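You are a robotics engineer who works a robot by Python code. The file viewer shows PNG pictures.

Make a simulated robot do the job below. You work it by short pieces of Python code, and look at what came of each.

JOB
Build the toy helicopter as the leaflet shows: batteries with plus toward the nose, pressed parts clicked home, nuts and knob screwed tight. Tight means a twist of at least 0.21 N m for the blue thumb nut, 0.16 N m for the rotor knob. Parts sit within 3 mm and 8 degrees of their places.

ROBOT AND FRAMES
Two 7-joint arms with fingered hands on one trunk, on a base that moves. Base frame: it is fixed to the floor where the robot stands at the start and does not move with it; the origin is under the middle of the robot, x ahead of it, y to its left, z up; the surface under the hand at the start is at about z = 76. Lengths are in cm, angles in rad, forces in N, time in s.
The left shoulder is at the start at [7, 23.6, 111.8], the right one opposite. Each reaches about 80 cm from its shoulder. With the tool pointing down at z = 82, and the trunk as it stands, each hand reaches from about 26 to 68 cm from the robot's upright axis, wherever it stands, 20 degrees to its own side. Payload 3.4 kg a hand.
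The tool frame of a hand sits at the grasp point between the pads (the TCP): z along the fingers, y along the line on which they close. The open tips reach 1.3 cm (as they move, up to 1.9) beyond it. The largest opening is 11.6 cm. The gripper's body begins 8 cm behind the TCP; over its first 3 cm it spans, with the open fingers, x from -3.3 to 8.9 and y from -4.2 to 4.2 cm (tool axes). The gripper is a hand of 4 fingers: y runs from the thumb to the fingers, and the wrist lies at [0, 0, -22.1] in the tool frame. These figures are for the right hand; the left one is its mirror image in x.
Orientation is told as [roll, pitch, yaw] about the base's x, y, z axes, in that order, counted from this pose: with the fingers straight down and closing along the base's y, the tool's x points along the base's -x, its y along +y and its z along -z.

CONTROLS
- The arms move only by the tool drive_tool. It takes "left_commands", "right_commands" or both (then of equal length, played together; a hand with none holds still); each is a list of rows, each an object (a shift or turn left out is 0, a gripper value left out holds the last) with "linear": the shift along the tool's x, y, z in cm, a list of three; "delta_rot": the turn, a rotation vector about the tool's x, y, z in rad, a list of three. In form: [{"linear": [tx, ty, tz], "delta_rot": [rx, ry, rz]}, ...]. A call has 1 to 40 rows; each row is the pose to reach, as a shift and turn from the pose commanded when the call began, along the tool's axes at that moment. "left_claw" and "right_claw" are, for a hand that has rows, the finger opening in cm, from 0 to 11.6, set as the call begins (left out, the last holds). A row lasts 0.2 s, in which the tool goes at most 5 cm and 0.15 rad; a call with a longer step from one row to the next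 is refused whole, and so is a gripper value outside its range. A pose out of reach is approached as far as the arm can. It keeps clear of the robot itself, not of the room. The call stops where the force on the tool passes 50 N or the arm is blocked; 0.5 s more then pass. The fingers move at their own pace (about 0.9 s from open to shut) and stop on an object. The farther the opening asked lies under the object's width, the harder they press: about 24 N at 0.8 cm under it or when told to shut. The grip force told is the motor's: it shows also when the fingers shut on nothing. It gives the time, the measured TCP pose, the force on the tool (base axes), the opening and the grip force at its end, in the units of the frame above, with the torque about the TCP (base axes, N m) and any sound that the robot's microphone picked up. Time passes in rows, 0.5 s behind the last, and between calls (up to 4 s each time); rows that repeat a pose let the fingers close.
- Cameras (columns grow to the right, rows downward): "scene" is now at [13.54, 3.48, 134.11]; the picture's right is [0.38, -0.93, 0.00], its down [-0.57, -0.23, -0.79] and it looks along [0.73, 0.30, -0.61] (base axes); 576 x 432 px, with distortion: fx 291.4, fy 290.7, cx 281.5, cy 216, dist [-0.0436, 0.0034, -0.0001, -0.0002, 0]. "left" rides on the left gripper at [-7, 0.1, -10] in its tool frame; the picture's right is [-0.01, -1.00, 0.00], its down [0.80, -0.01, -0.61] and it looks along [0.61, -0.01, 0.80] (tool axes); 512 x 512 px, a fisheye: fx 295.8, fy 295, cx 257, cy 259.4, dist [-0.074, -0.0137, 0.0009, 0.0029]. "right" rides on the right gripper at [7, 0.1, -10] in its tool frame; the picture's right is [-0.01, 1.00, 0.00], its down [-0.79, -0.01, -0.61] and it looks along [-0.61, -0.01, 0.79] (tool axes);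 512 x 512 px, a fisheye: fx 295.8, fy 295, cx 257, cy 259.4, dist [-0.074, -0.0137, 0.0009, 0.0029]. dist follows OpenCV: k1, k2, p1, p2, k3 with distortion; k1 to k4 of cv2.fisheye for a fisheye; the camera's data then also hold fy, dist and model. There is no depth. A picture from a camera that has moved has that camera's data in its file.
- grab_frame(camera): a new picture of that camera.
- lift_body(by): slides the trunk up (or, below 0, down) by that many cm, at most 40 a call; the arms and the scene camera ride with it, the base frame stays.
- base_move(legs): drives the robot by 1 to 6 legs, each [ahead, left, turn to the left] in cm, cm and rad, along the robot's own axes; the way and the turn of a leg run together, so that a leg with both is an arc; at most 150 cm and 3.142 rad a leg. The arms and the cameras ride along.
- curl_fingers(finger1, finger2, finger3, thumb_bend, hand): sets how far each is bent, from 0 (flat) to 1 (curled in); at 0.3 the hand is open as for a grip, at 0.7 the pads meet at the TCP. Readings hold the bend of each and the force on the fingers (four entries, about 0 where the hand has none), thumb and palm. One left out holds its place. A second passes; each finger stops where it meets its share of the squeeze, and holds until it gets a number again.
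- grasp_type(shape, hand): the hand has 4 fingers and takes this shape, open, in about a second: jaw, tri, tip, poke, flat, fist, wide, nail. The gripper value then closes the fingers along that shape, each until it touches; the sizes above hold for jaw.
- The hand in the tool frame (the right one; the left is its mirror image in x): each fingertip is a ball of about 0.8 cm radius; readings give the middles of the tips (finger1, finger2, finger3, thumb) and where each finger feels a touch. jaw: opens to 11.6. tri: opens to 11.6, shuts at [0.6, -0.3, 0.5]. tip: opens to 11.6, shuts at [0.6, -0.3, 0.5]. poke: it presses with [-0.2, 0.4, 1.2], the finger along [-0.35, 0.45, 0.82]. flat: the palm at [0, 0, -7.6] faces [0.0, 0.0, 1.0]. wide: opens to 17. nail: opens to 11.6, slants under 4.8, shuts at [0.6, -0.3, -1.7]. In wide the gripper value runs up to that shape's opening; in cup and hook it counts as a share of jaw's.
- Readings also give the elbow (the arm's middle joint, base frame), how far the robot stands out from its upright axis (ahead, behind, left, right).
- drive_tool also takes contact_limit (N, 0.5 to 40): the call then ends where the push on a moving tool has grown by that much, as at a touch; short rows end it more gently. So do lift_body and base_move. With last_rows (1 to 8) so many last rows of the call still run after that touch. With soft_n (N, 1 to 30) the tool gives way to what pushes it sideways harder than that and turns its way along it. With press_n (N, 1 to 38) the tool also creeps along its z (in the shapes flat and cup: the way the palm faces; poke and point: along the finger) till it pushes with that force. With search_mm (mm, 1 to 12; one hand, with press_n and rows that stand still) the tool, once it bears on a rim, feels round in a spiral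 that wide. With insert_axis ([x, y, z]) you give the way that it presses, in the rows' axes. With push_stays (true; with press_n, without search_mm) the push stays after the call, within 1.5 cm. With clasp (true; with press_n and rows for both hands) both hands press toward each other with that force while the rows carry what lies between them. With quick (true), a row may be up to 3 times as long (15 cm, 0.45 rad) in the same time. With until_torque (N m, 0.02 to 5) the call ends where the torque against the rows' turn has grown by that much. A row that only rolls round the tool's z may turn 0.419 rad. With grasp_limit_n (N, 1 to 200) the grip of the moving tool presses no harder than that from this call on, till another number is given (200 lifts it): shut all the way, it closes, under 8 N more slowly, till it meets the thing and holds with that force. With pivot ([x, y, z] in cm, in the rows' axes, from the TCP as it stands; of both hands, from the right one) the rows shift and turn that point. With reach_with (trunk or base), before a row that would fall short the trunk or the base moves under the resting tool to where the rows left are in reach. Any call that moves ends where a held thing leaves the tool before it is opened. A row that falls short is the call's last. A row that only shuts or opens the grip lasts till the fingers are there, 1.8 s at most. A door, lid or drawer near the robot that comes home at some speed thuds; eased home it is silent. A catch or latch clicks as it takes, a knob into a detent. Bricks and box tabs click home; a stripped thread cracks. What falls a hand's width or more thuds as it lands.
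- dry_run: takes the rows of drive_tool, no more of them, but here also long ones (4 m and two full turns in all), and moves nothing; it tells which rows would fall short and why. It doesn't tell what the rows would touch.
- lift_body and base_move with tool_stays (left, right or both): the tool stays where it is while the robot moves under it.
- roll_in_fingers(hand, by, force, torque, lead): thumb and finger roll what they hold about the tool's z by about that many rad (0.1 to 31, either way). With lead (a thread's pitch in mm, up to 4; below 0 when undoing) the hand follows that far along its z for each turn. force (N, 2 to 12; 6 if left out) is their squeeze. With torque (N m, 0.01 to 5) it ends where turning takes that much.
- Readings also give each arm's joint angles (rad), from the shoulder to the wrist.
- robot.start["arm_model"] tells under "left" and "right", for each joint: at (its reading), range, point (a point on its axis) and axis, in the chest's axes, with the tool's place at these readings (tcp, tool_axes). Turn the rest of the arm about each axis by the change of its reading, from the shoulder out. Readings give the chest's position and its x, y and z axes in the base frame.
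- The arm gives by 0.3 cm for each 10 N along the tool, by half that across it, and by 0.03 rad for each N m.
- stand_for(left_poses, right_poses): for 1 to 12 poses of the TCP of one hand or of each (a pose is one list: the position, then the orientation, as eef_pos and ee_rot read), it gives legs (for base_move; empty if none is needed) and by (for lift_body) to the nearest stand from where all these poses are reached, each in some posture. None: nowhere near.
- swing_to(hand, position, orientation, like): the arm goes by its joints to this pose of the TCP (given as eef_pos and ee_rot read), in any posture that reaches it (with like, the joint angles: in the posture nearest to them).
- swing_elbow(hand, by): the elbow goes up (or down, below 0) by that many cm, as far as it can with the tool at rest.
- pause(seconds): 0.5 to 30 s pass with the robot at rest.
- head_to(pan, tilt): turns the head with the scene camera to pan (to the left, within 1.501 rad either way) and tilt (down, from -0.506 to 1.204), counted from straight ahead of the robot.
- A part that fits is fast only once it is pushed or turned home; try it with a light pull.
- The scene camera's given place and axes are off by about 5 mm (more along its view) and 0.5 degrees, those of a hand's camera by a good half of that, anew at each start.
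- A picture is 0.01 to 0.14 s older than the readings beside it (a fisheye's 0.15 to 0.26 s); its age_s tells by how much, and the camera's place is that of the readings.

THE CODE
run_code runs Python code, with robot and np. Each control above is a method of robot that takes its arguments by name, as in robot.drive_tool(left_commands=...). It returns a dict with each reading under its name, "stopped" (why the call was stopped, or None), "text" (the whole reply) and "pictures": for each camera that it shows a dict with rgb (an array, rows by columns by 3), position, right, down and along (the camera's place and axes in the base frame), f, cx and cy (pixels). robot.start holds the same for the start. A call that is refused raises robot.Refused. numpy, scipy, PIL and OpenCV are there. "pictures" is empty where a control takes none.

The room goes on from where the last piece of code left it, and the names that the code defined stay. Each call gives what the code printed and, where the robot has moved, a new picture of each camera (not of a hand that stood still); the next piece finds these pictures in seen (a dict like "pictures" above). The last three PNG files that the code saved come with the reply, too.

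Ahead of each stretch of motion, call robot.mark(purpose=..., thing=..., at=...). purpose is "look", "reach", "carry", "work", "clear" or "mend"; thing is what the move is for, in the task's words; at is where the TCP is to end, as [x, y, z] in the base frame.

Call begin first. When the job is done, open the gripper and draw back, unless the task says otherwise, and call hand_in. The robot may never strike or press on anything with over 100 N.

Request:
begin()

```text
The code runs in /workdir/runs/start0.
time_s: 0.0
left_eef_pos: [29.75, 63.38, 99.24]
left_ee_rot: [-0.002, 0.001, -0.001]
left_force: [0.0, -0.4, -0.5]
left_wrist_torque: [0.03, 0.02, 0.01]
left_gripper_width: 11.6
left_gripper_force: 0.1
left_shape: jaw
left_bend: [0.3, 0.3, 0.3, 0.3]
left_finger forces: [0.1, 0.0, 0.0, 0.1, 0.0, 0.0]
left_fingertips: [[-1.95, 6.66, 0.46], [1.98, 6.59, 0.41], [1.98, -6.56, 0.41], [-1.93, -6.64, 0.47]]
left_joint angles: [0.672, 2.004, -0.761, 1.468, -1.234, 1.566, -1.96]
left_elbow: [2.57, 49.08, 120.68]
right_eef_pos: [50.87, -25.47, 95.84]
right_ee_rot: [-0.001, 0.002, 0.001]
right_force: [0.0, -1.0, -0.1]
right_wrist_torque: [-0.02, 0.0, -0.01]
right_gripper_width: 11.61
right_gripper_force: 0.0
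right_shape: jaw
right_bend: [0.3, 0.3, 0.3, 0.3]
right_finger forces: [0.0, 0.0, 0.0, 0.0, 0.0, 0.0]
right_fingertips: [[1.86, 6.54, 0.47], [-1.92, 6.6, 0.54], [-1.94, -6.53, 0.49], [2.01, -6.66, 0.44]]
right_joint angles: [1.199, 0.766, -0.862, 1.611, -1.847, 2.009, 2.258]
right_elbow: [27.53, -40.93, 106.04]
trunk travel left (down, up): [-62.5, 31.5]
robot x, y, heading: [-0.33, -0.27, 0.003]
stands out: [55.9, 26.3, 71.0, 48.6]
chest position: [0.21, 0.11, 111.94]
chest axes: [[1.0, 0.0, -0.002], [0.0, 1.0, -0.001], [0.002, 0.001, 1.0]]
head pan, tilt: [0.384, 0.658]
at 0 s; pictures: scene, right, left
```

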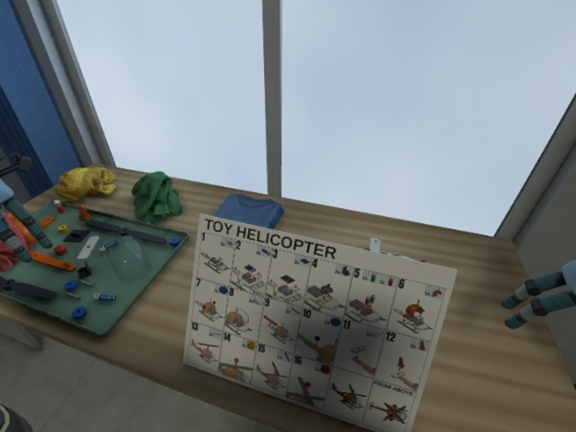

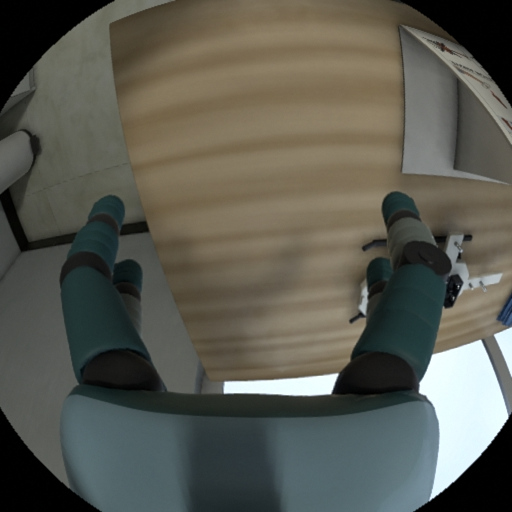

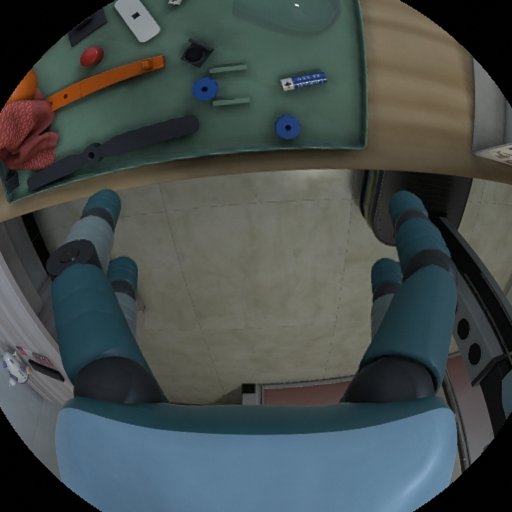

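```python
import cv2, os, json
from PIL import Image
print(os.getcwd(), os.listdir('.'))
for k,v in robot.start.items():
    if k not in ('pictures','text'): print(k, v)
for k,v in robot.start['pictures'].items():
    print(k, {a:(b if a!='rgb' else b.shape) for a,b in v.items()})
im=robot.start['pictures']['scene']['rgb']
Image.fromarray(im[200:432,170:470]).resize((1500,1160),Image.LANCZOS).save('a.png')
Image.fromarray(im[160:350,0:220]).resize((1320,1140),Image.LANCZOS).save('b.png')
print([m for m in dir(robot) if not m.startswith('_')])
```

```text
/workdir/runs/start0 ['now.json', '.link', '.new', '.mark', '.shown', 'printed.txt', 'pics']
stopped None
time_s 0.0
left_eef_pos [29.75, 63.38, 99.24]
left_ee_rot [-0.002, 0.001, -0.001]
left_force [0.0, -0.4, -0.5]
left_wrist_torque [0.03, 0.02, 0.01]
left_gripper_width 11.6
left_gripper_force 0.1
left_shape jaw
left_bend [0.3, 0.3, 0.3, 0.3]
left_finger forces [0.1, 0.0, 0.0, 0.1, 0.0, 0.0]
left_fingertips [[-1.95, 6.66, 0.46], [1.98, 6.59, 0.41], [1.98, -6.56, 0.41], [-1.93, -6.64, 0.47]]
left_joint angles [0.672, 2.004, -0.761, 1.468, -1.234, 1.566, -1.96]
left_elbow [2.57, 49.08, 120.68]
right_eef_pos [50.87, -25.47, 95.84]
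right_ee_rot [-0.001, 0.002, 0.001]
right_force [0.0, -1.0, -0.1]
right_wrist_torque [-0.02, 0.0, -0.01]
right_gripper_width 11.61
right_gripper_force 0.0
right_shape jaw
right_bend [0.3, 0.3, 0.3, 0.3]
right_finger forces [0.0, 0.0, 0.0, 0.0, 0.0, 0.0]
right_fingertips [[1.86, 6.54, 0.47], [-1.92, 6.6, 0.54], [-1.94, -6.53, 0.49], [2.01, -6.66, 0.44]]
right_joint angles [1.199, 0.766, -0.862, 1.611, -1.847, 2.009, 2.258]
right_elbow [27.53, -40.93, 106.04]
trunk travel left (down, up) [-62.5, 31.5]
robot x, y, heading [-0.33, -0.27, 0.003]
stands out [55.9, 26.3, 71.0, 48.6]
chest position [0.21, 0.11, 111.94]
chest axes [[1.0, 0.0, -0.002], [0.0, 1.0, -0.001], [0.002, 0.001, 1.0]]
head pan, tilt [0.384, 0.658]
arm_model {'left': {'at': [0.67248, 2.00277, -0.76027, 1.46835, -1.2343, 1.56521, -1.96053], 'range': [[-1.15192, 2.96706], [-0.40143, 2.56563], [-2.56563, 2.56563], [0.03491, 2.51327], [-2.86234, 2.86234], [-2.00713, 2.00713], [-3.00197, 3.00197]], 'point': [[6.78, 16.81, 0.04], [6.78, 23.5, 0.05], [4.63, 30.94, 2.74], [2.37, 49.15, 8.91], [10.32, 55.35, 9.84], [29.41, 63.19, 9.79], [29.43, 63.19, 4.29]], 'axis': [[0.0, -1.0, -0.001], [0.7811, -0.0006, 0.6245], [0.2615, -0.9078, -0.328], [-0.1274, 0.3044, -0.944], [-0.925, -0.3799, 0.0023], [-0.3799, 0.925, -0.0003], [-0.0031, -0.0009, 1.0]], 'slides': [False, False, False, False, False, False, False], 'tcp': [29.48, 63.21, -12.35], 'tool_axes': [[-1.0, 0.0, -0.0031], [0.0, 1.0, 0.0009], [0.0031, 0.0009, -1.0]]}, 'right': {'at': [1.19834, 0.76585, -0.86167, 1.61129, -1.84603, 2.0094, 2.25863], 'range': [[-1.15192, 2.96706], [-0.40143, 2.56563], [-2.56563, 2.56563], [0.03491, 2.51327], [-2.86234, 2.86234], [-2.00713, 2.00713], [-3.00197, 3.00197]], 'point': [[6.78, -17.03, 0.01], [6.78, -23.72, 0.0], [12.29, -29.41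, -2.15], [27.23, -41.1, -5.96], [36.02, -37.45, -2.51], [50.44, -25.6, 6.31], [50.45, -25.59, 0.81]], 'axis': [[0.0, -1.0, -0.001], [-0.362, 0.0009, -0.9322], [0.6719, -0.6929, -0.2616], [-0.146, -0.4702, 0.8704], [0.6982, 0.5743, 0.4274], [-0.6348, 0.7727, -0.0012], [0.003, 0.001, -1.0]], 'slides': [False, False, False, False, False, False, False], 'tcp': [50.5, -25.57, -15.83], 'tool_axes': [[-1.0, 0.0001, -0.003], [0.0001, 1.0, 0.001], [0.003, 0.001, -1.0]]}}
scene {'position': array([ 13.54,   3.48, 134.11]), 'right': array([ 3.754e-01, -9.269e-01,  2.000e-04]), 'down': array([-0.5688, -0.2305, -0.7895]), 'along': array([ 0.7318,  0.2963, -0.6138]), 'f': 291.4, 'cx': 281.5, 'cy': 216.0, 'fy': 290.7, 'dist': array([-0.0436,  0.0034, -0.0001, -0.0002,  0.    ]), 'model': 'radial', 'age_s': 0.11, 'rgb': (432, 576, 3)}
right {'position': array([ 43.91, -25.21, 105.73]), 'right': array([ 9.9e-03,  1.0e+00, -9.0e-04]), 'down': array([ 0.7957, -0.0073,  0.6056]), 'along': array([ 0.6056, -0.0068, -0.7958]), 'f': 295.8, 'cx': 257.0, 'cy': 259.4, 'fy': 295.0, 'dist': array([-0.074 , -0.0137,  0.0009,  0.0029]), 'model': 'fisheye', 'age_s': 0.198, 'rgb': (512, 512, 3)}
left {'position': array([ 36.78,  63.41, 109.09]), 'right': array([ 0.01  , -1.    ,  0.0015]), 'down': array([-0.7945, -0.0071,  0.6073]), 'along': array([-0.6073, -0.0074, -0.7945]), 'f': 295.8, 'cx': 257.0, 'cy': 259.4, 'fy': 295.0, 'dist': array([-0.074 , -0.0137,  0.0009,  0.0029]), 'model': 'fisheye', 'age_s': 0.246, 'rgb': (512, 512, 3)}
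['Refused', 'start']
at 0 s; pictures: a.png, b.png
```

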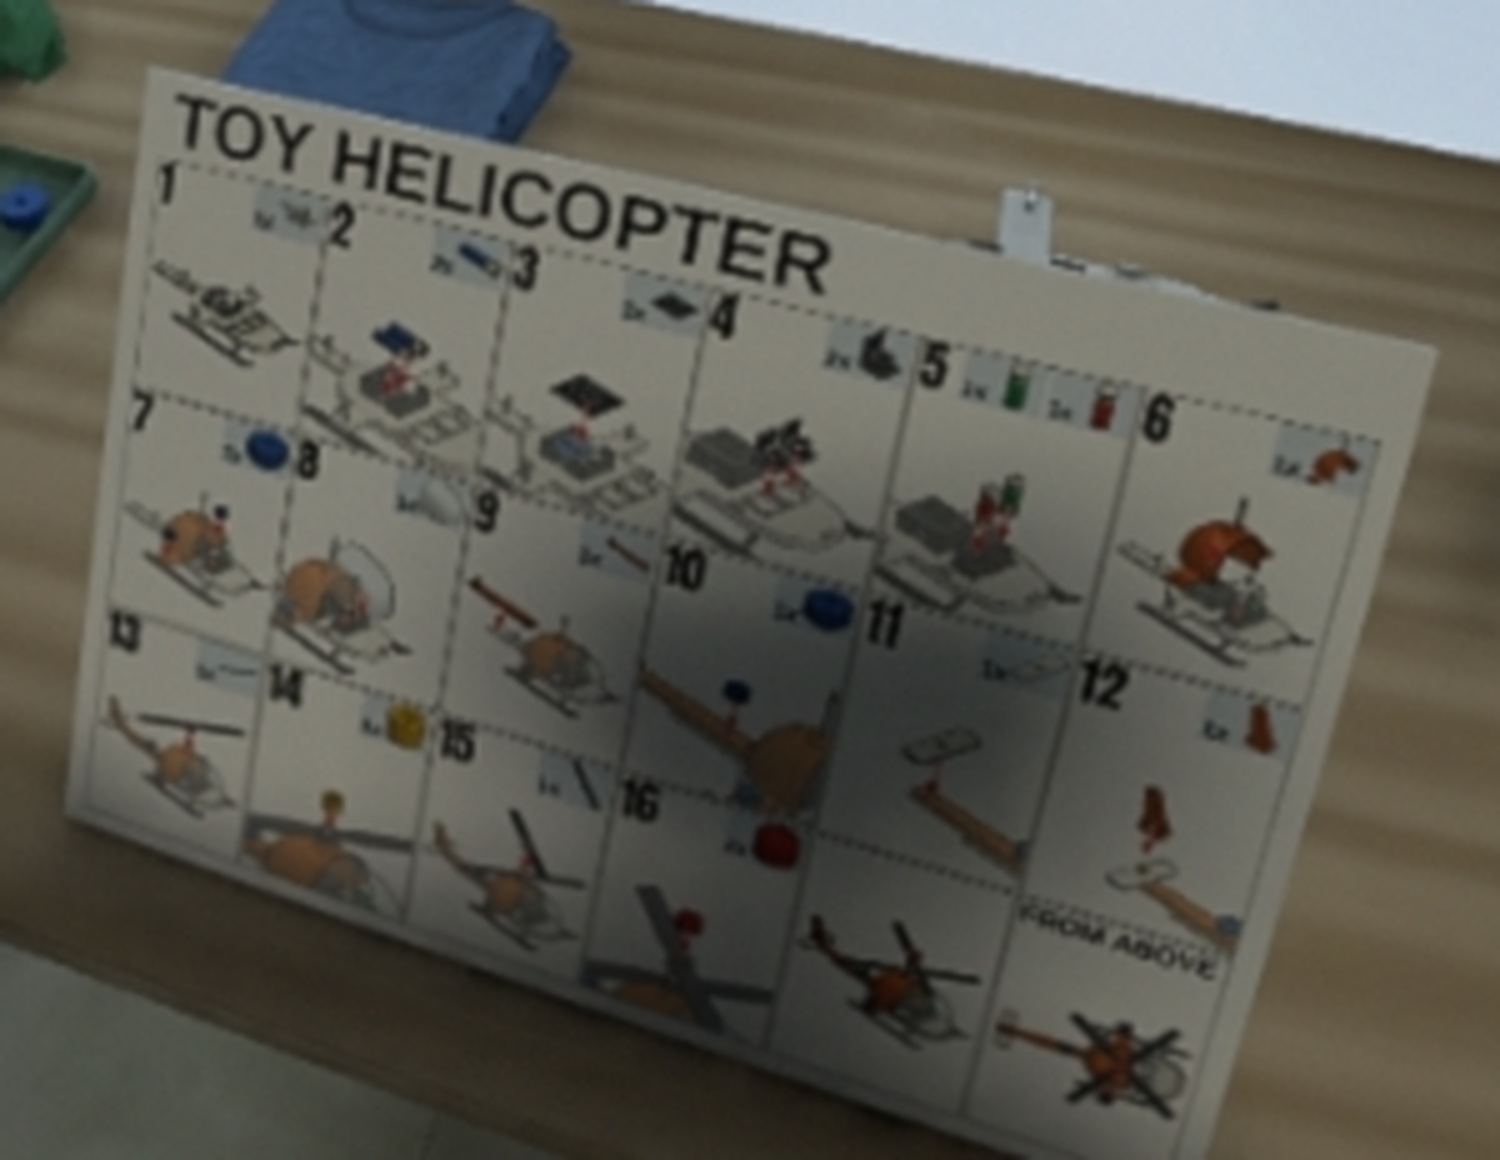

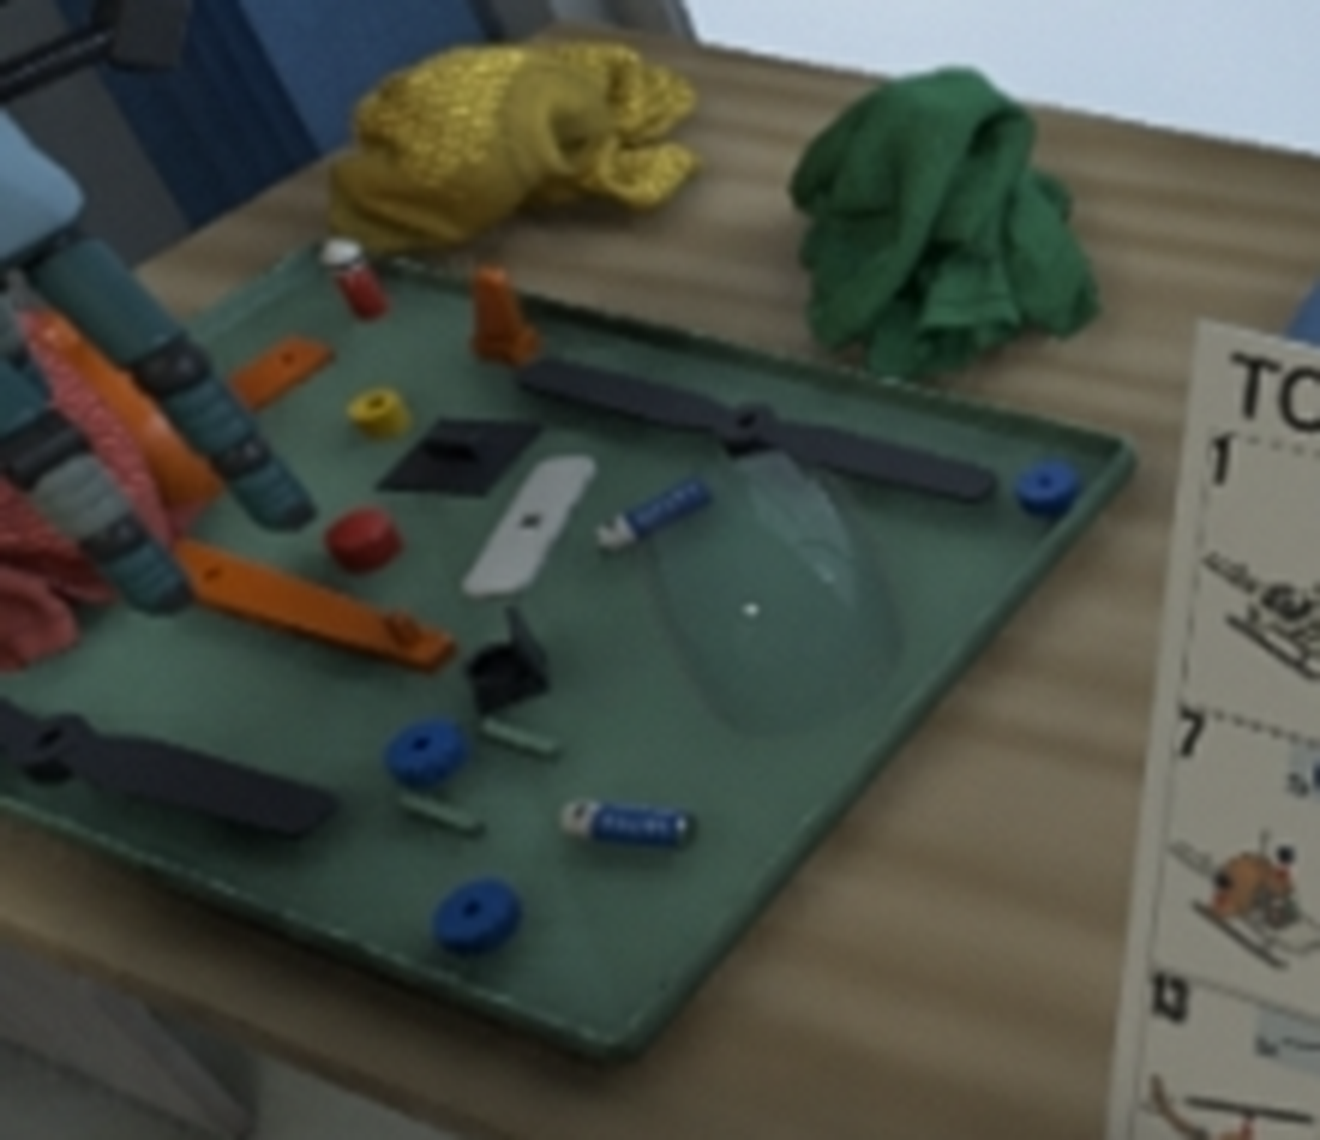

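```python
print(os.listdir('pics'))
print(open('now.json').read()[:600])
HELP = r'''
import numpy as np, cv2, os, json, pickle
from PIL import Image, ImageDraw
from scipy.spatial.transform import Rotation as Rot, Slerp
np.set_printoptions(precision=3, suppress=True, linewidth=160)
A=lambda *a: np.array(a[0] if len(a)==1 else a,dtype=float)
def camR(c): return np.stack([c['right'],c['down'],c['along']],1).astype(float)
def proj(c,P):
    P=np.asarray(P,float); sh=P.shape[:-1]; P=P.reshape(-1,3)
    q=(P-c['position'])@camR(c); d=c['dist']
    if c['model']=='fisheye':
        r=np.hypot(q[:,0],q[:,1]); th=np.arctan2(r,q[:,2])
        td=th*(1+d[0]*th**2+d[1]*th**4+d[2]*th**6+d[3]*th**8)
        s=td/np.maximum(r,1e-9); x=q[:,0]*s; y=q[:,1]*s
    else:
        x0=q[:,0]/q[:,2]; y0=q[:,1]/q[:,2]; r2=x0**2+y0**2
        k=1+d[0]*r2+d[1]*r2**2+d[4]*r2**3
        x=x0*k+2*d[2]*x0*y0+d[3]*(r2+2*x0**2); y=y0*k+d[2]*(r2+2*y0**2)+2*d[3]*x0*y0
    return np.stack([c['cx']+c['f']*x,c['cy']+c['fy']*y],1).reshape(sh+(2,))
def ray(c,uv):
    uv=np.asarray(uv,float); sh=uv.shape[:-1]; uv=uv.reshape(-1,2); d=c['dist']
    x=(uv[:,0]-c['cx'])/c['f']; y=(uv[:,1]-c['cy'])/c['fy']
    if c['model']=='fisheye':
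        td=np.hypot(x,y); th=td.copy()
        for i in range(15):
            f=th*(1+d[0]*th**2+d[1]*th**4+d[2]*th**6+d[3]*th**8)-td
            th-=f/(1+3*d[0]*th**2+5*d[1]*th**4+7*d[2]*th**6+9*d[3]*th**8)
        s=np.sin(th)/np.maximum(td,1e-9); q=np.stack([x*s,y*s,np.cos(th)],1)
    else:
        x0=x.copy(); y0=y.copy()
        for i in range(20):
            r2=x0**2+y0**2; k=1+d[0]*r2+d[1]*r2**2+d[4]*r2**3
            x0,y0=(x-2*d[2]*x0*y0-d[3]*(r2+2*x0**2))/k,(y-d[2]*(r2+2*y0**2)-2*d[3]*x0*y0)/k
        q=np.stack([x0,y0,np.ones_like(x0)],1); q/=np.linalg.norm(q,axis=1)[:,None]
    w=q@np.linalg.inv(camR(c)); w/=np.linalg.norm(w,axis=1)[:,None]
    return w.reshape(sh+(3,))
def onz(c,uv,z):
    r=ray(c,uv); t=(z-c['position'][2])/r[...,2]
    return c['position']+r*t[...,None]
def tri(obs,v=True):
    M=np.zeros((3,3)); b=np.zeros(3)
    for c,uv in obs:
        r=ray(c,uv); Q=np.eye(3)-np.outer(r,r); M+=Q; b+=Q@c['position']
    p=np.linalg.solve(M,b)
    for it in range(2):
        M=np.zeros((3,3)); b=np.zeros(3)
        for c,uv in obs:
            r=ray(c,uv); Q=(np.eye(3)-np.outer(r,r))/np.sum((p-c['position'])**2); M+=Q; b+=Q@c['position']
        p=np.linalg.solve(M,b)
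    if v: print('tri',p,'res',[np.round(proj(c,p)-A(uv),1).tolist() for c,uv in obs])
    return p
def gam(im,g):
    return (255*(im/255.)**g).astype(np.uint8) if g!=1 else im
def crop(c,box,s=None,name=None,g=1,pts=None,step=None,lines=None):
    x0,y0,x1,y1=[int(round(v)) for v in box]
    if s is None: s=max(1,int(1100/max(x1-x0,y1-y0)))
    im=Image.fromarray(gam(c['rgb'],g)).crop((x0,y0,x1,y1)).resize(((x1-x0)*s,(y1-y0)*s),Image.BICUBIC)
    d=ImageDraw.Draw(im)
    if step is None: step=10 if max(x1-x0,y1-y0)<=200 else (20 if max(x1-x0,y1-y0)<=400 else 50)
    T=lambda u,v:((u-x0+.5)*s,(v-y0+.5)*s)
    for u in range(-(-x0//step)*step,x1,step):
        X=T(u,0)[0]; d.line([X,0,X,8],fill=(255,255,0)); d.text((X-8,9),str(u),fill=(255,255,0)); d.line([X,im.size[1]-8,X,im.size[1]],fill=(255,255,0))
    for v in range(-(-y0//step)*step,y1,step):
        Y=T(0,v)[1]; d.line([0,Y,8,Y],fill=(255,255,0)); d.text((10,Y-5),str(v),fill=(255,255,0)); d.line([im.size[0]-8,Y,im.size[0],Y],fill=(255,255,0))
    if pts is not None:
        for p in pts:
            u,v=proj(c,p) if len(p)==3 else p
            X,Y=T(u,v); d.line([X-5,Y,X+5,Y],fill=(255,0,255)); d.line([X,Y-5,X,Y+5],fill=(255,0,255))
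    if lines is not None:
        for L in lines:
            q=proj(c,A(L)); d.line([T(*a) for a in q],fill=(0,255,255))
    if name: im.save(name)
    return im
def ortho(c,xr,yr,z,s=None,name=None,g=1,pts=None,lines=None,step=None):
    # top view: up = +x, left = +y
    if s is None: s=1100/max(xr[1]-xr[0],yr[1]-yr[0])
    H=int((xr[1]-xr[0])*s); W=int((yr[1]-yr[0])*s)
    X=xr[1]-(np.arange(H)+.5)/s; Y=yr[1]-(np.arange(W)+.5)/s
    P=np.stack(np.broadcast_arrays(X[:,None],Y[None,:],z),-1)
    uv=proj(c,P).astype(np.float32)
    bad=((P-c['position'])@c['along'])<0.05
    uv[bad]=-100
    im=Image.fromarray(cv2.remap(gam(c['rgb'],g),uv[...,0],uv[...,1],cv2.INTER_CUBIC)); d=ImageDraw.Draw(im)
    if step is None: step=1 if s>35 else (2 if s>18 else (5 if s>7 else 10))
    T=lambda x,y:((yr[1]-y)*s,(xr[1]-x)*s)
    xs=np.arange(np.ceil(xr[0]/step)*step,xr[1],step); ys=np.arange(np.ceil(yr[0]/step)*step,yr[1],step)
    for x in xs: d.text((2,T(x,0)[1]-5),'%g'%x,fill=(255,255,0))
    for y in ys: d.text((T(0,y)[0]-6,2),'%g'%y,fill=(255,255,0))
    for x in xs:
        for y in ys:
            u,v=T(x,y); d.ellipse([u-1,v-1,u+1,v+1],fill=(255,255,0))
    if pts is not None:
        for p in pts:
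            u,v=T(p[0],p[1]); d.line([u-6,v,u+6,v],fill=(255,0,255)); d.line([u,v-6,u,v+6],fill=(255,0,255))
    if lines is not None:
        for L in lines: d.line([T(p[0],p[1]) for p in L],fill=(0,255,255))
    if name: im.save(name)
    return im
def side(ims,name):
    W=sum(i.size[0] for i in ims)+6*(len(ims)-1); H=max(i.size[1] for i in ims)
    o=Image.new('RGB',(W,H)); x=0
    for i in ims: o.paste(i,(x,0)); x+=i.size[0]+6
    o.save(name); return o
R0=np.diag([-1.,1,-1])
def rpy2R(r): return Rot.from_euler('xyz',r).as_matrix()@R0
def R2rpy(R): return Rot.from_matrix(R@R0.T).as_euler('xyz')
'''
open('help.py','w').write(HELP); exec(HELP)
S0=robot.start['pictures']
c=S0['scene']
for n,uv in dict(leafBL=(184,363),leafBR=(405,445),trayNR=(104,336),trayFR=(189,235),trayFL=(53,200),tabFL=(92,165),tabFR=(512,240),tabR=(575,390),tabN=(0,314),tabN2=(290,431)).items():
    print(n,onz(c,uv,76))
ortho(c,(0,120),(-60,130),76,name='a.png',g=.8)
ortho(S0['right'],(0,120),(-80,60),76,name='b.png',g=.8)
```

```text
['001_scene.png', '001_right.png', '000_scene.png', '000_left.json', '001_right.json', '000_left.png', '000_scene.json', '000_right.png', '001_left.png', '001_left.json', '001_scene.json', '000_right.json']
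{"scene": "pics/001_scene", "right": "pics/001_right", "left": "pics/001_left"}
leafBL [31.313 31.571 76.   ]
leafBR [ 33.498 -10.345  76.   ]
trayNR [29.311 51.117 76.   ]
trayFR [63.718 53.821 76.   ]
trayFL [ 60.657 111.261  76.   ]
tabFL [ 85.424 120.555  76.   ]
tabFR [ 97.966 -37.303  76.   ]
tabR [ 53.712 -40.457  76.   ]
tabN [23.379 78.491 76.   ]
tabN2 [28.494  7.972 76.   ]
at 0 s; pictures: a.png, b.png
```

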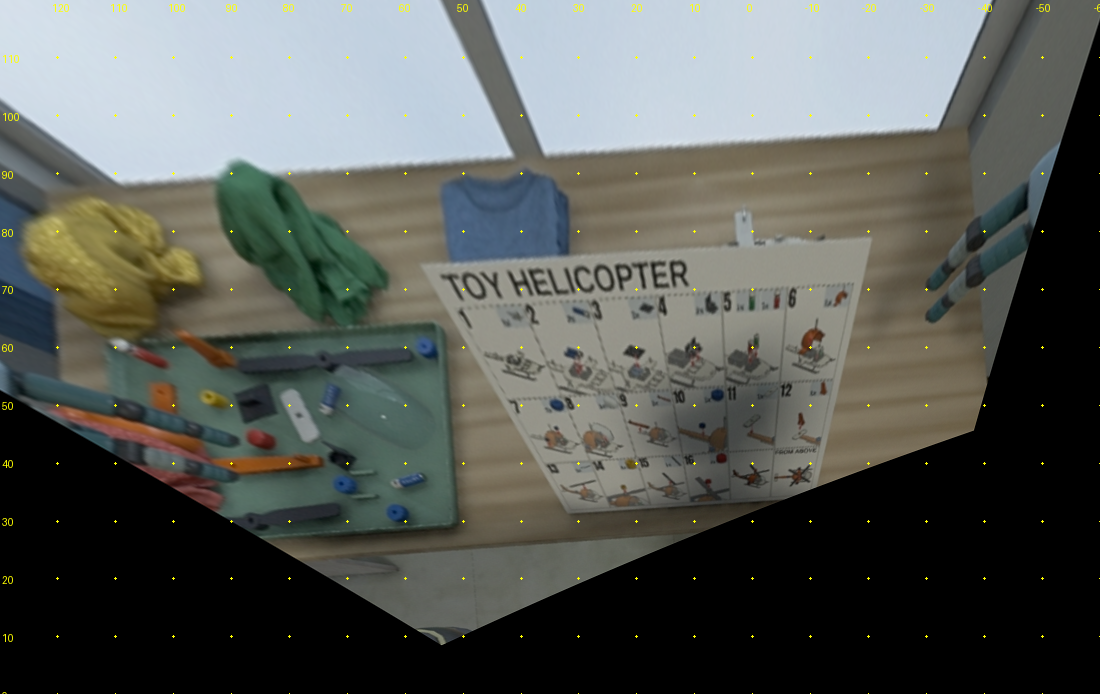

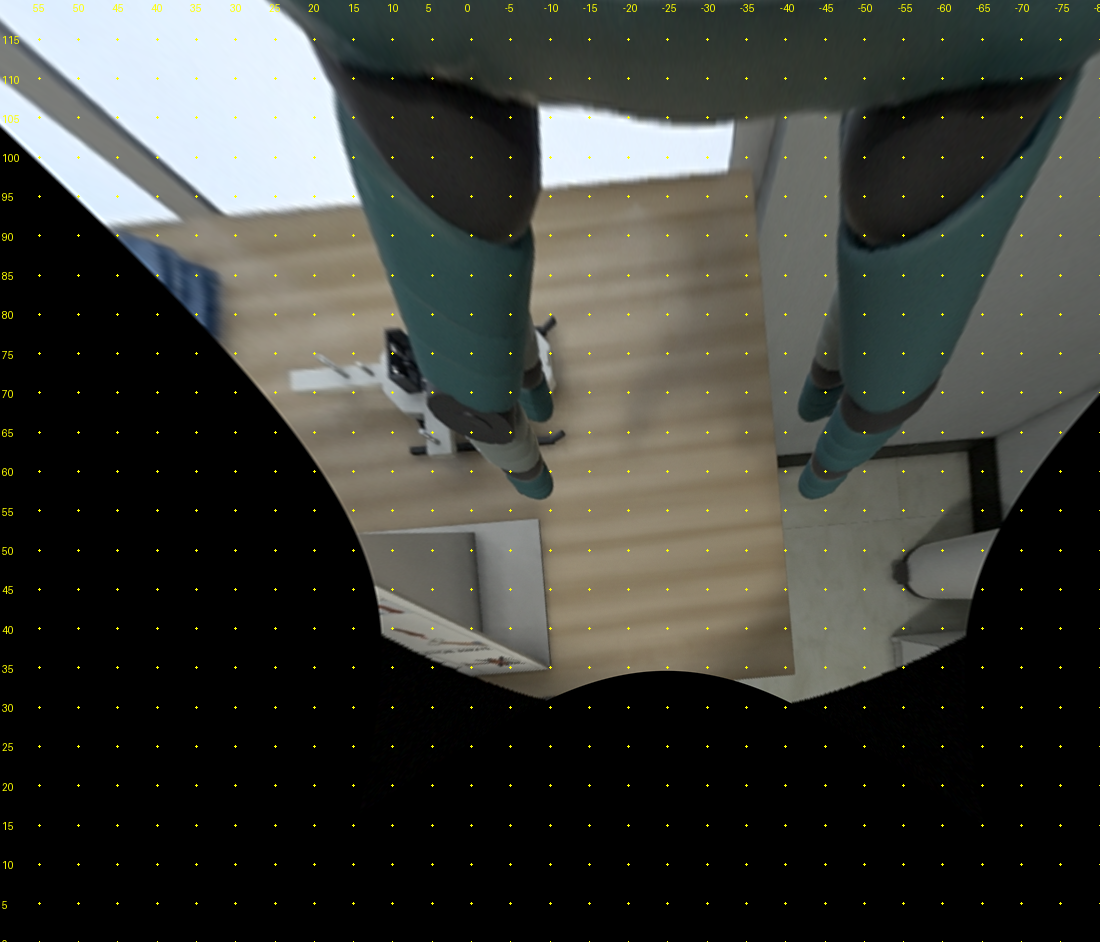

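```python
robot.mark(purpose="look", thing="tray of helicopter parts", at=[29.75,63.38,99.24])
r=robot.head_to(pan=1.1,tilt=0.65)
print(r['text'])
print(r['pictures'].keys())
```

```text
time_s: 1.5
left_eef_pos: [29.73, 63.37, 99.25]
left_ee_rot: [-0.002, 0.001, -0.001]
left_force: [0.1, 0.3, 0.2]
left_wrist_torque: [-0.01, -0.01, -0.02]
left_gripper_width: 11.6
left_gripper_force: 0.0
left_shape: jaw
left_bend: [0.3, 0.3, 0.3, 0.3]
left_finger forces: [0.0, 0.0, 0.0, 0.0, 0.0, 0.0]
left_fingertips: [[-1.95, 6.66, 0.46], [1.98, 6.59, 0.41], [1.98, -6.56, 0.41], [-1.93, -6.64, 0.47]]
left_joint angles: [0.672, 2.002, -0.759, 1.468, -1.234, 1.567, -1.962]
left_elbow: [2.57, 49.08, 120.68]
right_eef_pos: [50.89, -25.46, 95.84]
right_ee_rot: [-0.001, 0.002, 0.001]
right_force: [0.1, -1.5, -0.2]
right_wrist_torque: [-0.03, -0.01, 0.05]
right_gripper_width: 11.61
right_gripper_force: 0.0
right_shape: jaw
right_bend: [0.3, 0.3, 0.3, 0.3]
right_finger forces: [0.0, 0.0, 0.0, 0.0, 0.0, 0.0]
right_fingertips: [[1.86, 6.54, 0.47], [-1.92, 6.6, 0.54], [-1.94, -6.53, 0.49], [2.01, -6.66, 0.44]]
right_joint angles: [1.199, 0.764, -0.862, 1.609, -1.847, 2.011, 2.258]
right_elbow: [27.49, -41.17, 105.82]
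trunk travel left (down, up): [-62.5, 31.5]
robot x, y, heading: [-0.33, -0.27, 0.003]
stands out: [56.0, 26.3, 71.0, 48.6]
chest position: [0.21, 0.12, 111.94]
chest axes: [[1.0, 0.0, -0.002], [0.0, 1.0, -0.001], [0.002, 0.001, 1.0]]
head pan, tilt: [1.101, 0.648]
dict_keys([])
at 1 s; pictures: scene
```

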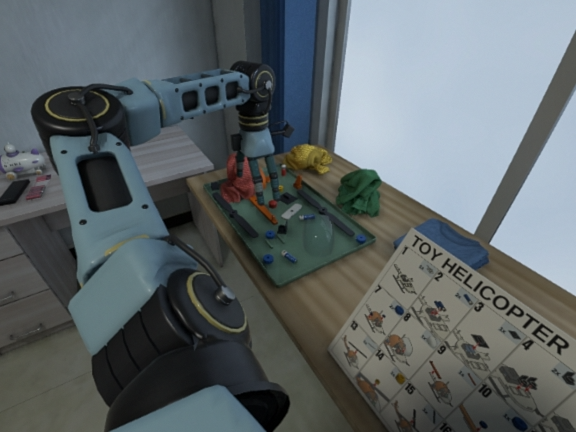

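```python
print(seen.keys())
S1=dict(seen)
crop(seen['scene'],(190,130,400,300),name='a.png',g=.8)
crop(S0['left'],(0,0,380,220),s=4,name='b.png',g=.8)
crop(S0['right'],(330,200,512,350),name='c.png',g=.8)
```

```text
dict_keys(['scene', 'right', 'left'])
at 1 s; pictures: a.png, b.png, c.png
```

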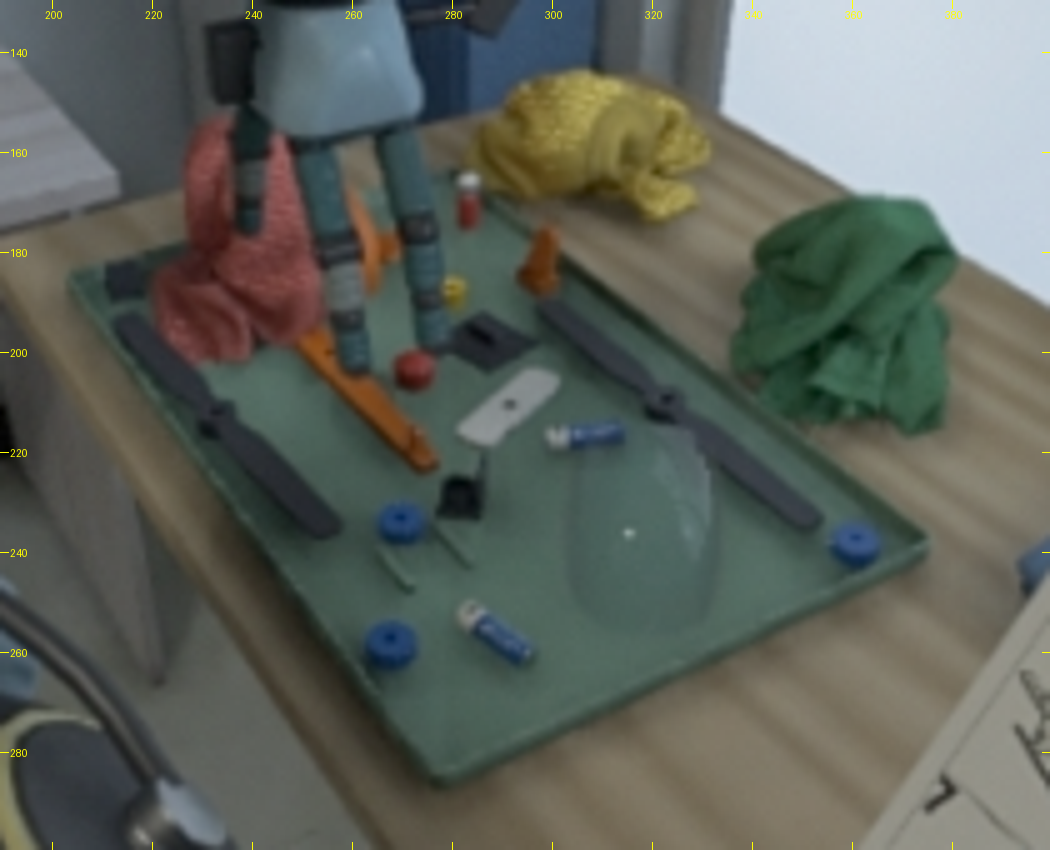

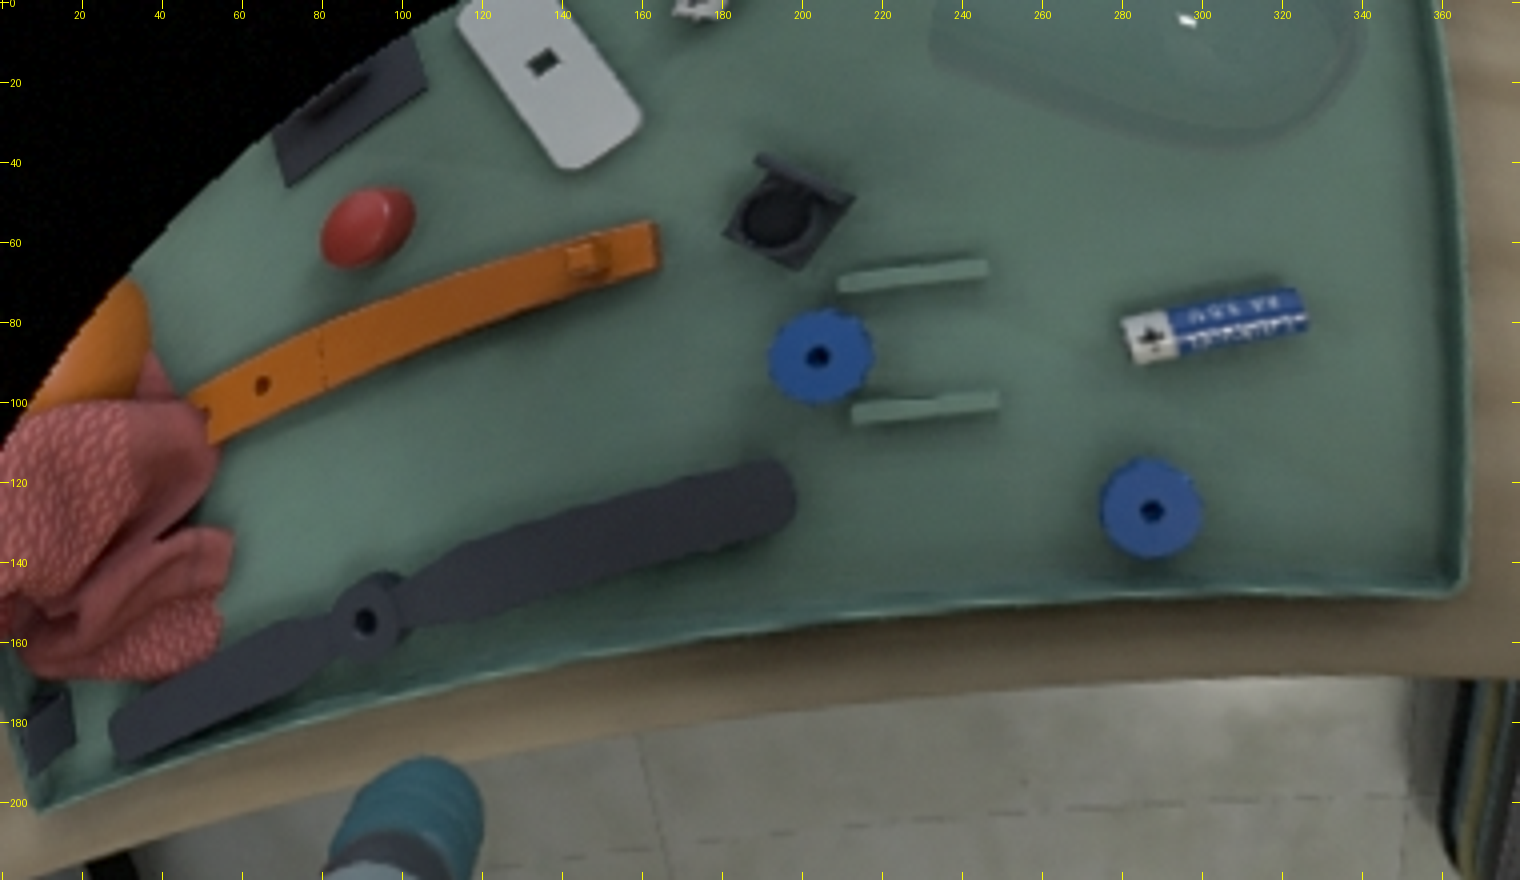

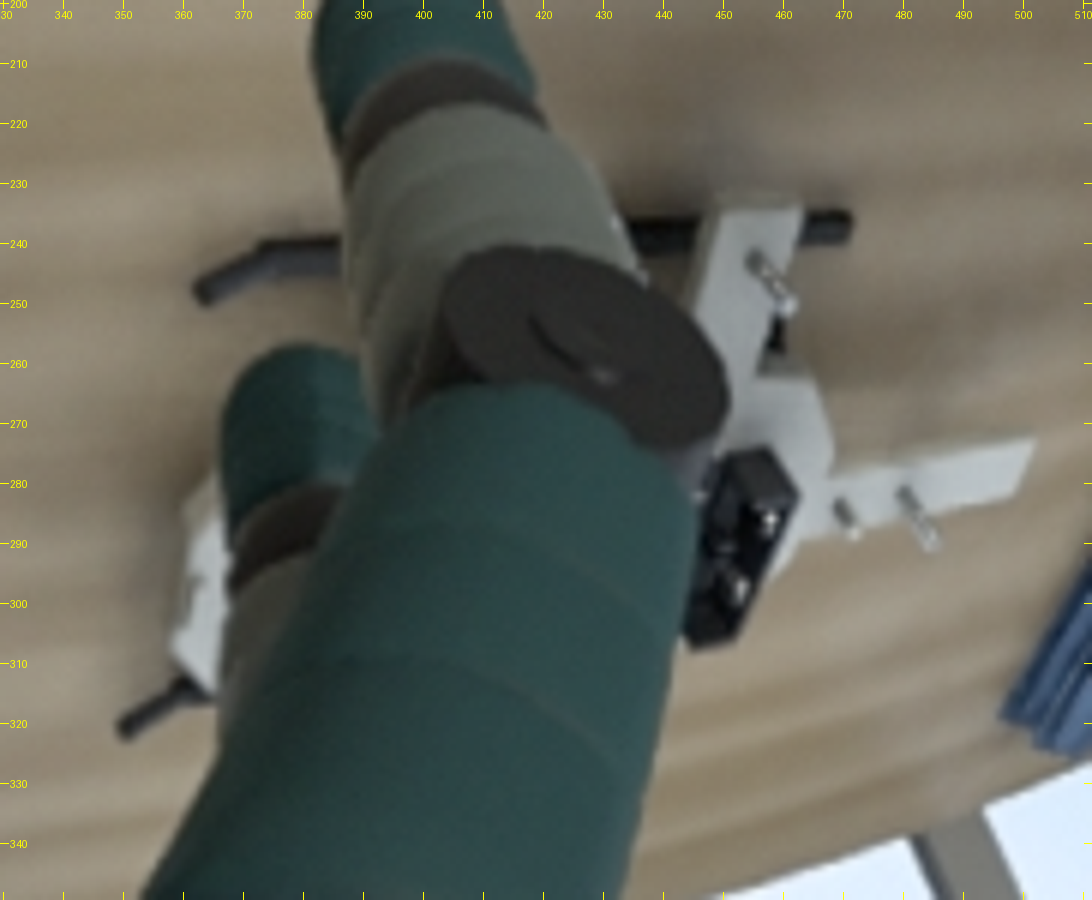

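```python
from scipy.optimize import least_squares
c=S0['scene']
def board(p):
    x,y,yaw,tilt,W,H=p
    ex=A(np.sin(yaw),-np.cos(yaw),0); back=A(np.cos(yaw),np.sin(yaw),0)
    ey=back*np.sin(tilt)+A(0,0,1)*np.cos(tilt)
    return A(x,y,76.3),ex,ey,W,H
def res(p):
    o,ex,ey,W,H=board(p)
    return np.concatenate([proj(c,o)-A(183,363),proj(c,o+ey*H)-A(199.5,213),proj(c,o+ey*H+ex*W)-A(457,269.5),
       (proj(S0['right'],o+ex*W)-A(401,26)),proj(S1['scene'],o+ey*H)-A(412,228),proj(S1['scene'],o)-A(329,349)])
f=least_squares(res,[31,31,.07,.5,42,30]); print(f.x,f.fun)
LB=board(f.x); o,ex,ey,W,H=LB; print(o,o+ey*H,o+ey*H+ex*W,o+ex*W)
def leaf(c,ur=None,vr=None,s=36,name=None,norm=True):
    o,ex,ey,W,H=LB
    ur=ur or (0,W); vr=vr or (0,H)
    U=ur[0]+np.arange(int((ur[1]-ur[0])*s))/s; V=vr[1]-np.arange(int((vr[1]-vr[0])*s))/s
    P=o+U[None,:,None]*ex+V[:,None,None]*ey
    uv=proj(c,P).astype(np.float32)
    im=cv2.remap(c['rgb'],uv[...,0],uv[...,1],cv2.INTER_LANCZOS4).astype(float)
    if norm:
        gsm=cv2.resize(im.max(2),None,fx=8/s,fy=8/s,interpolation=cv2.INTER_AREA)
        bg=cv2.GaussianBlur(cv2.morphologyEx(gsm,cv2.MORPH_CLOSE,np.ones((25,25))),(0,0),6)
        bg=cv2.resize(bg,im.shape[1::-1]); im=im/np.maximum(bg,10)[...,None]*235
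    im=Image.fromarray(np.clip(im,0,255).astype(np.uint8))
    if name: im.save(name)
    return im
leaf(c,name='a.png')
```

```text
[31.894 31.078  0.071  0.477 41.225 30.16 ] [ 4.487 -2.416 -0.022  0.743 -2.333 -1.791 -1.732 -3.101 -2.744 -1.114 -0.022  0.056]
[31.894 31.078 76.3  ] [ 45.714  32.058 103.09 ] [ 48.631  -9.064 103.09 ] [ 34.811 -10.044  76.3  ]
at 1 s; pictures: a.png
```

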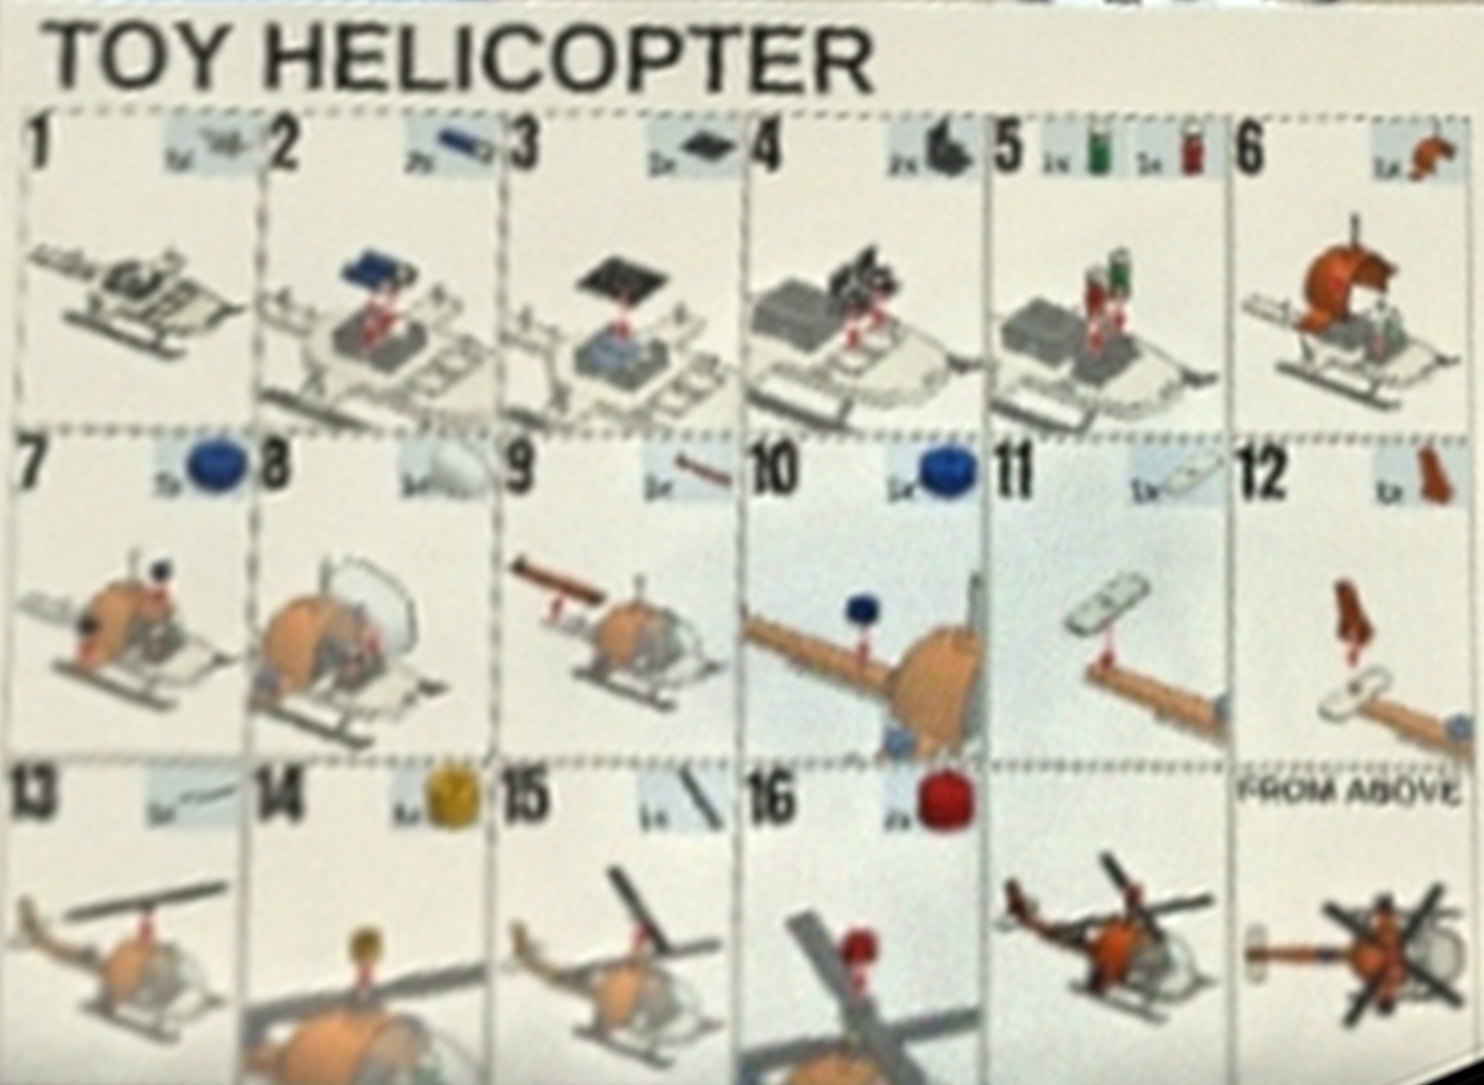

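```python
c=S1['scene']
for n,uv in dict(shirtNL=(394,245),trayNR=(277,286),trayFR=(375,237),trayNL=(203,186),tabNL=(186,178),tabFL=(318,145),tabN=(375,431),tabN2=(265,298)).items():
    print(n,onz(c,uv,76),onz(c,uv,77.5))
c=S0['right']
for n,uv in dict(shirt=(497,319),skidRtip=(363,249),skidRbend=(373,242),skidRend=(471,237),skidLtip=(350,321),plateFR=(403,174),plateNR=(401,26)).items():
    print(n,onz(c,uv,76.5))
c=S0['left']
for uv in [(365,172),(365,215),(385,240),(470,180)]:
    print(uv,onz(c,uv,5),onz(c,uv,20),onz(c,uv,30))
crop(c,(330,140,512,440),name='a.png',g=.6)
crop(S1['scene'],(100,150,400,432),name='b.png',g=.6)
m=robot.start['arm_model']
def fk(h,q,rd,full=False):
    a=m[h]; R=np.eye(3); t=np.zeros(3); pts=[]
    for i in range(7):
        p=A(a['point'][i]); ax=A(a['axis'][i]); ax/=np.linalg.norm(ax)
        pts.append(R@p+t)
        Ri=Rot.from_rotvec(ax*(q[i]-a['at'][i])).as_matrix()
        t=R@(p-Ri@p)+t; R=R@Ri
    C=A(rd['chest axes']).T; o=A(rd['chest position'])
    P=C@(R@A(a['tcp'])+t)+o; RR=C@R@A(a['tool_axes']).T
    return (P,RR,[C@p+o for p in pts]) if full else (P,RR)
print(fk('left',r['left_joint angles'],r,True))
```

```text
shirtNL [66.945 48.827 76.   ] [65.46  47.778 77.5  ]
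trayNR [29.744 50.954 76.   ] [29.217 49.85  77.5  ]
trayFR [64.36  54.152 76.   ] [62.942 52.965 77.5  ]
trayNL [ 25.754 107.054  76.   ] [ 25.331 104.504  77.5  ]
tabNL [ 21.245 116.313  76.   ] [ 20.938 113.524  77.5  ]
tabFL [ 85.811 119.447  76.   ] [ 83.84  116.578  77.5  ]
tabN [30.7   15.316 76.   ] [30.15  15.131 77.5  ]
tabN2 [25.543 48.983 76.   ] [25.125 47.93  77.5  ]
shirt [84.737 32.053 76.5  ]
skidRtip [ 64.606 -11.915  76.5  ]
skidRbend [ 63.509 -10.723  76.5  ]
skidRend [62.171  7.046 76.5  ]
skidLtip [ 78.618 -10.809  76.5  ]
plateFR [53.923 -8.531 76.5  ]
plateNR [35.254 -9.953 76.5  ]
(365, 172) [ 0.762 20.631  5.   ] [ 5.953 26.796 20.   ] [ 9.413 30.906 30.   ]
(365, 215) [-18.709  17.095   5.   ] [-10.712  23.769  20.   ] [-5.382 28.218 30.   ]
(385, 240) [-31.057   4.04    5.   ] [-21.281  12.595  20.   ] [-14.764  18.299  30.   ]
(470, 180) [  5.735 -38.257   5.   ] [ 10.209 -23.606  20.   ] [ 13.191 -13.839  30.   ]
(array([29.673, 63.283, 99.476]), array([[-1.   ,  0.002,  0.   ],
       [ 0.002,  1.   , -0.001],
       [-0.   , -0.001, -1.   ]]), [array([  6.99,  16.93, 111.95]), array([  6.99 ,  23.62 , 111.953]), array([  4.85 ,  31.065, 114.636]), array([  2.615,  49.285, 120.786]), array([ 10.569,  55.482, 121.699]), array([ 29.664,  63.311, 121.616]), array([ 29.669,  63.299, 116.116])])
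at 1 s; pictures: a.png, b.png
```

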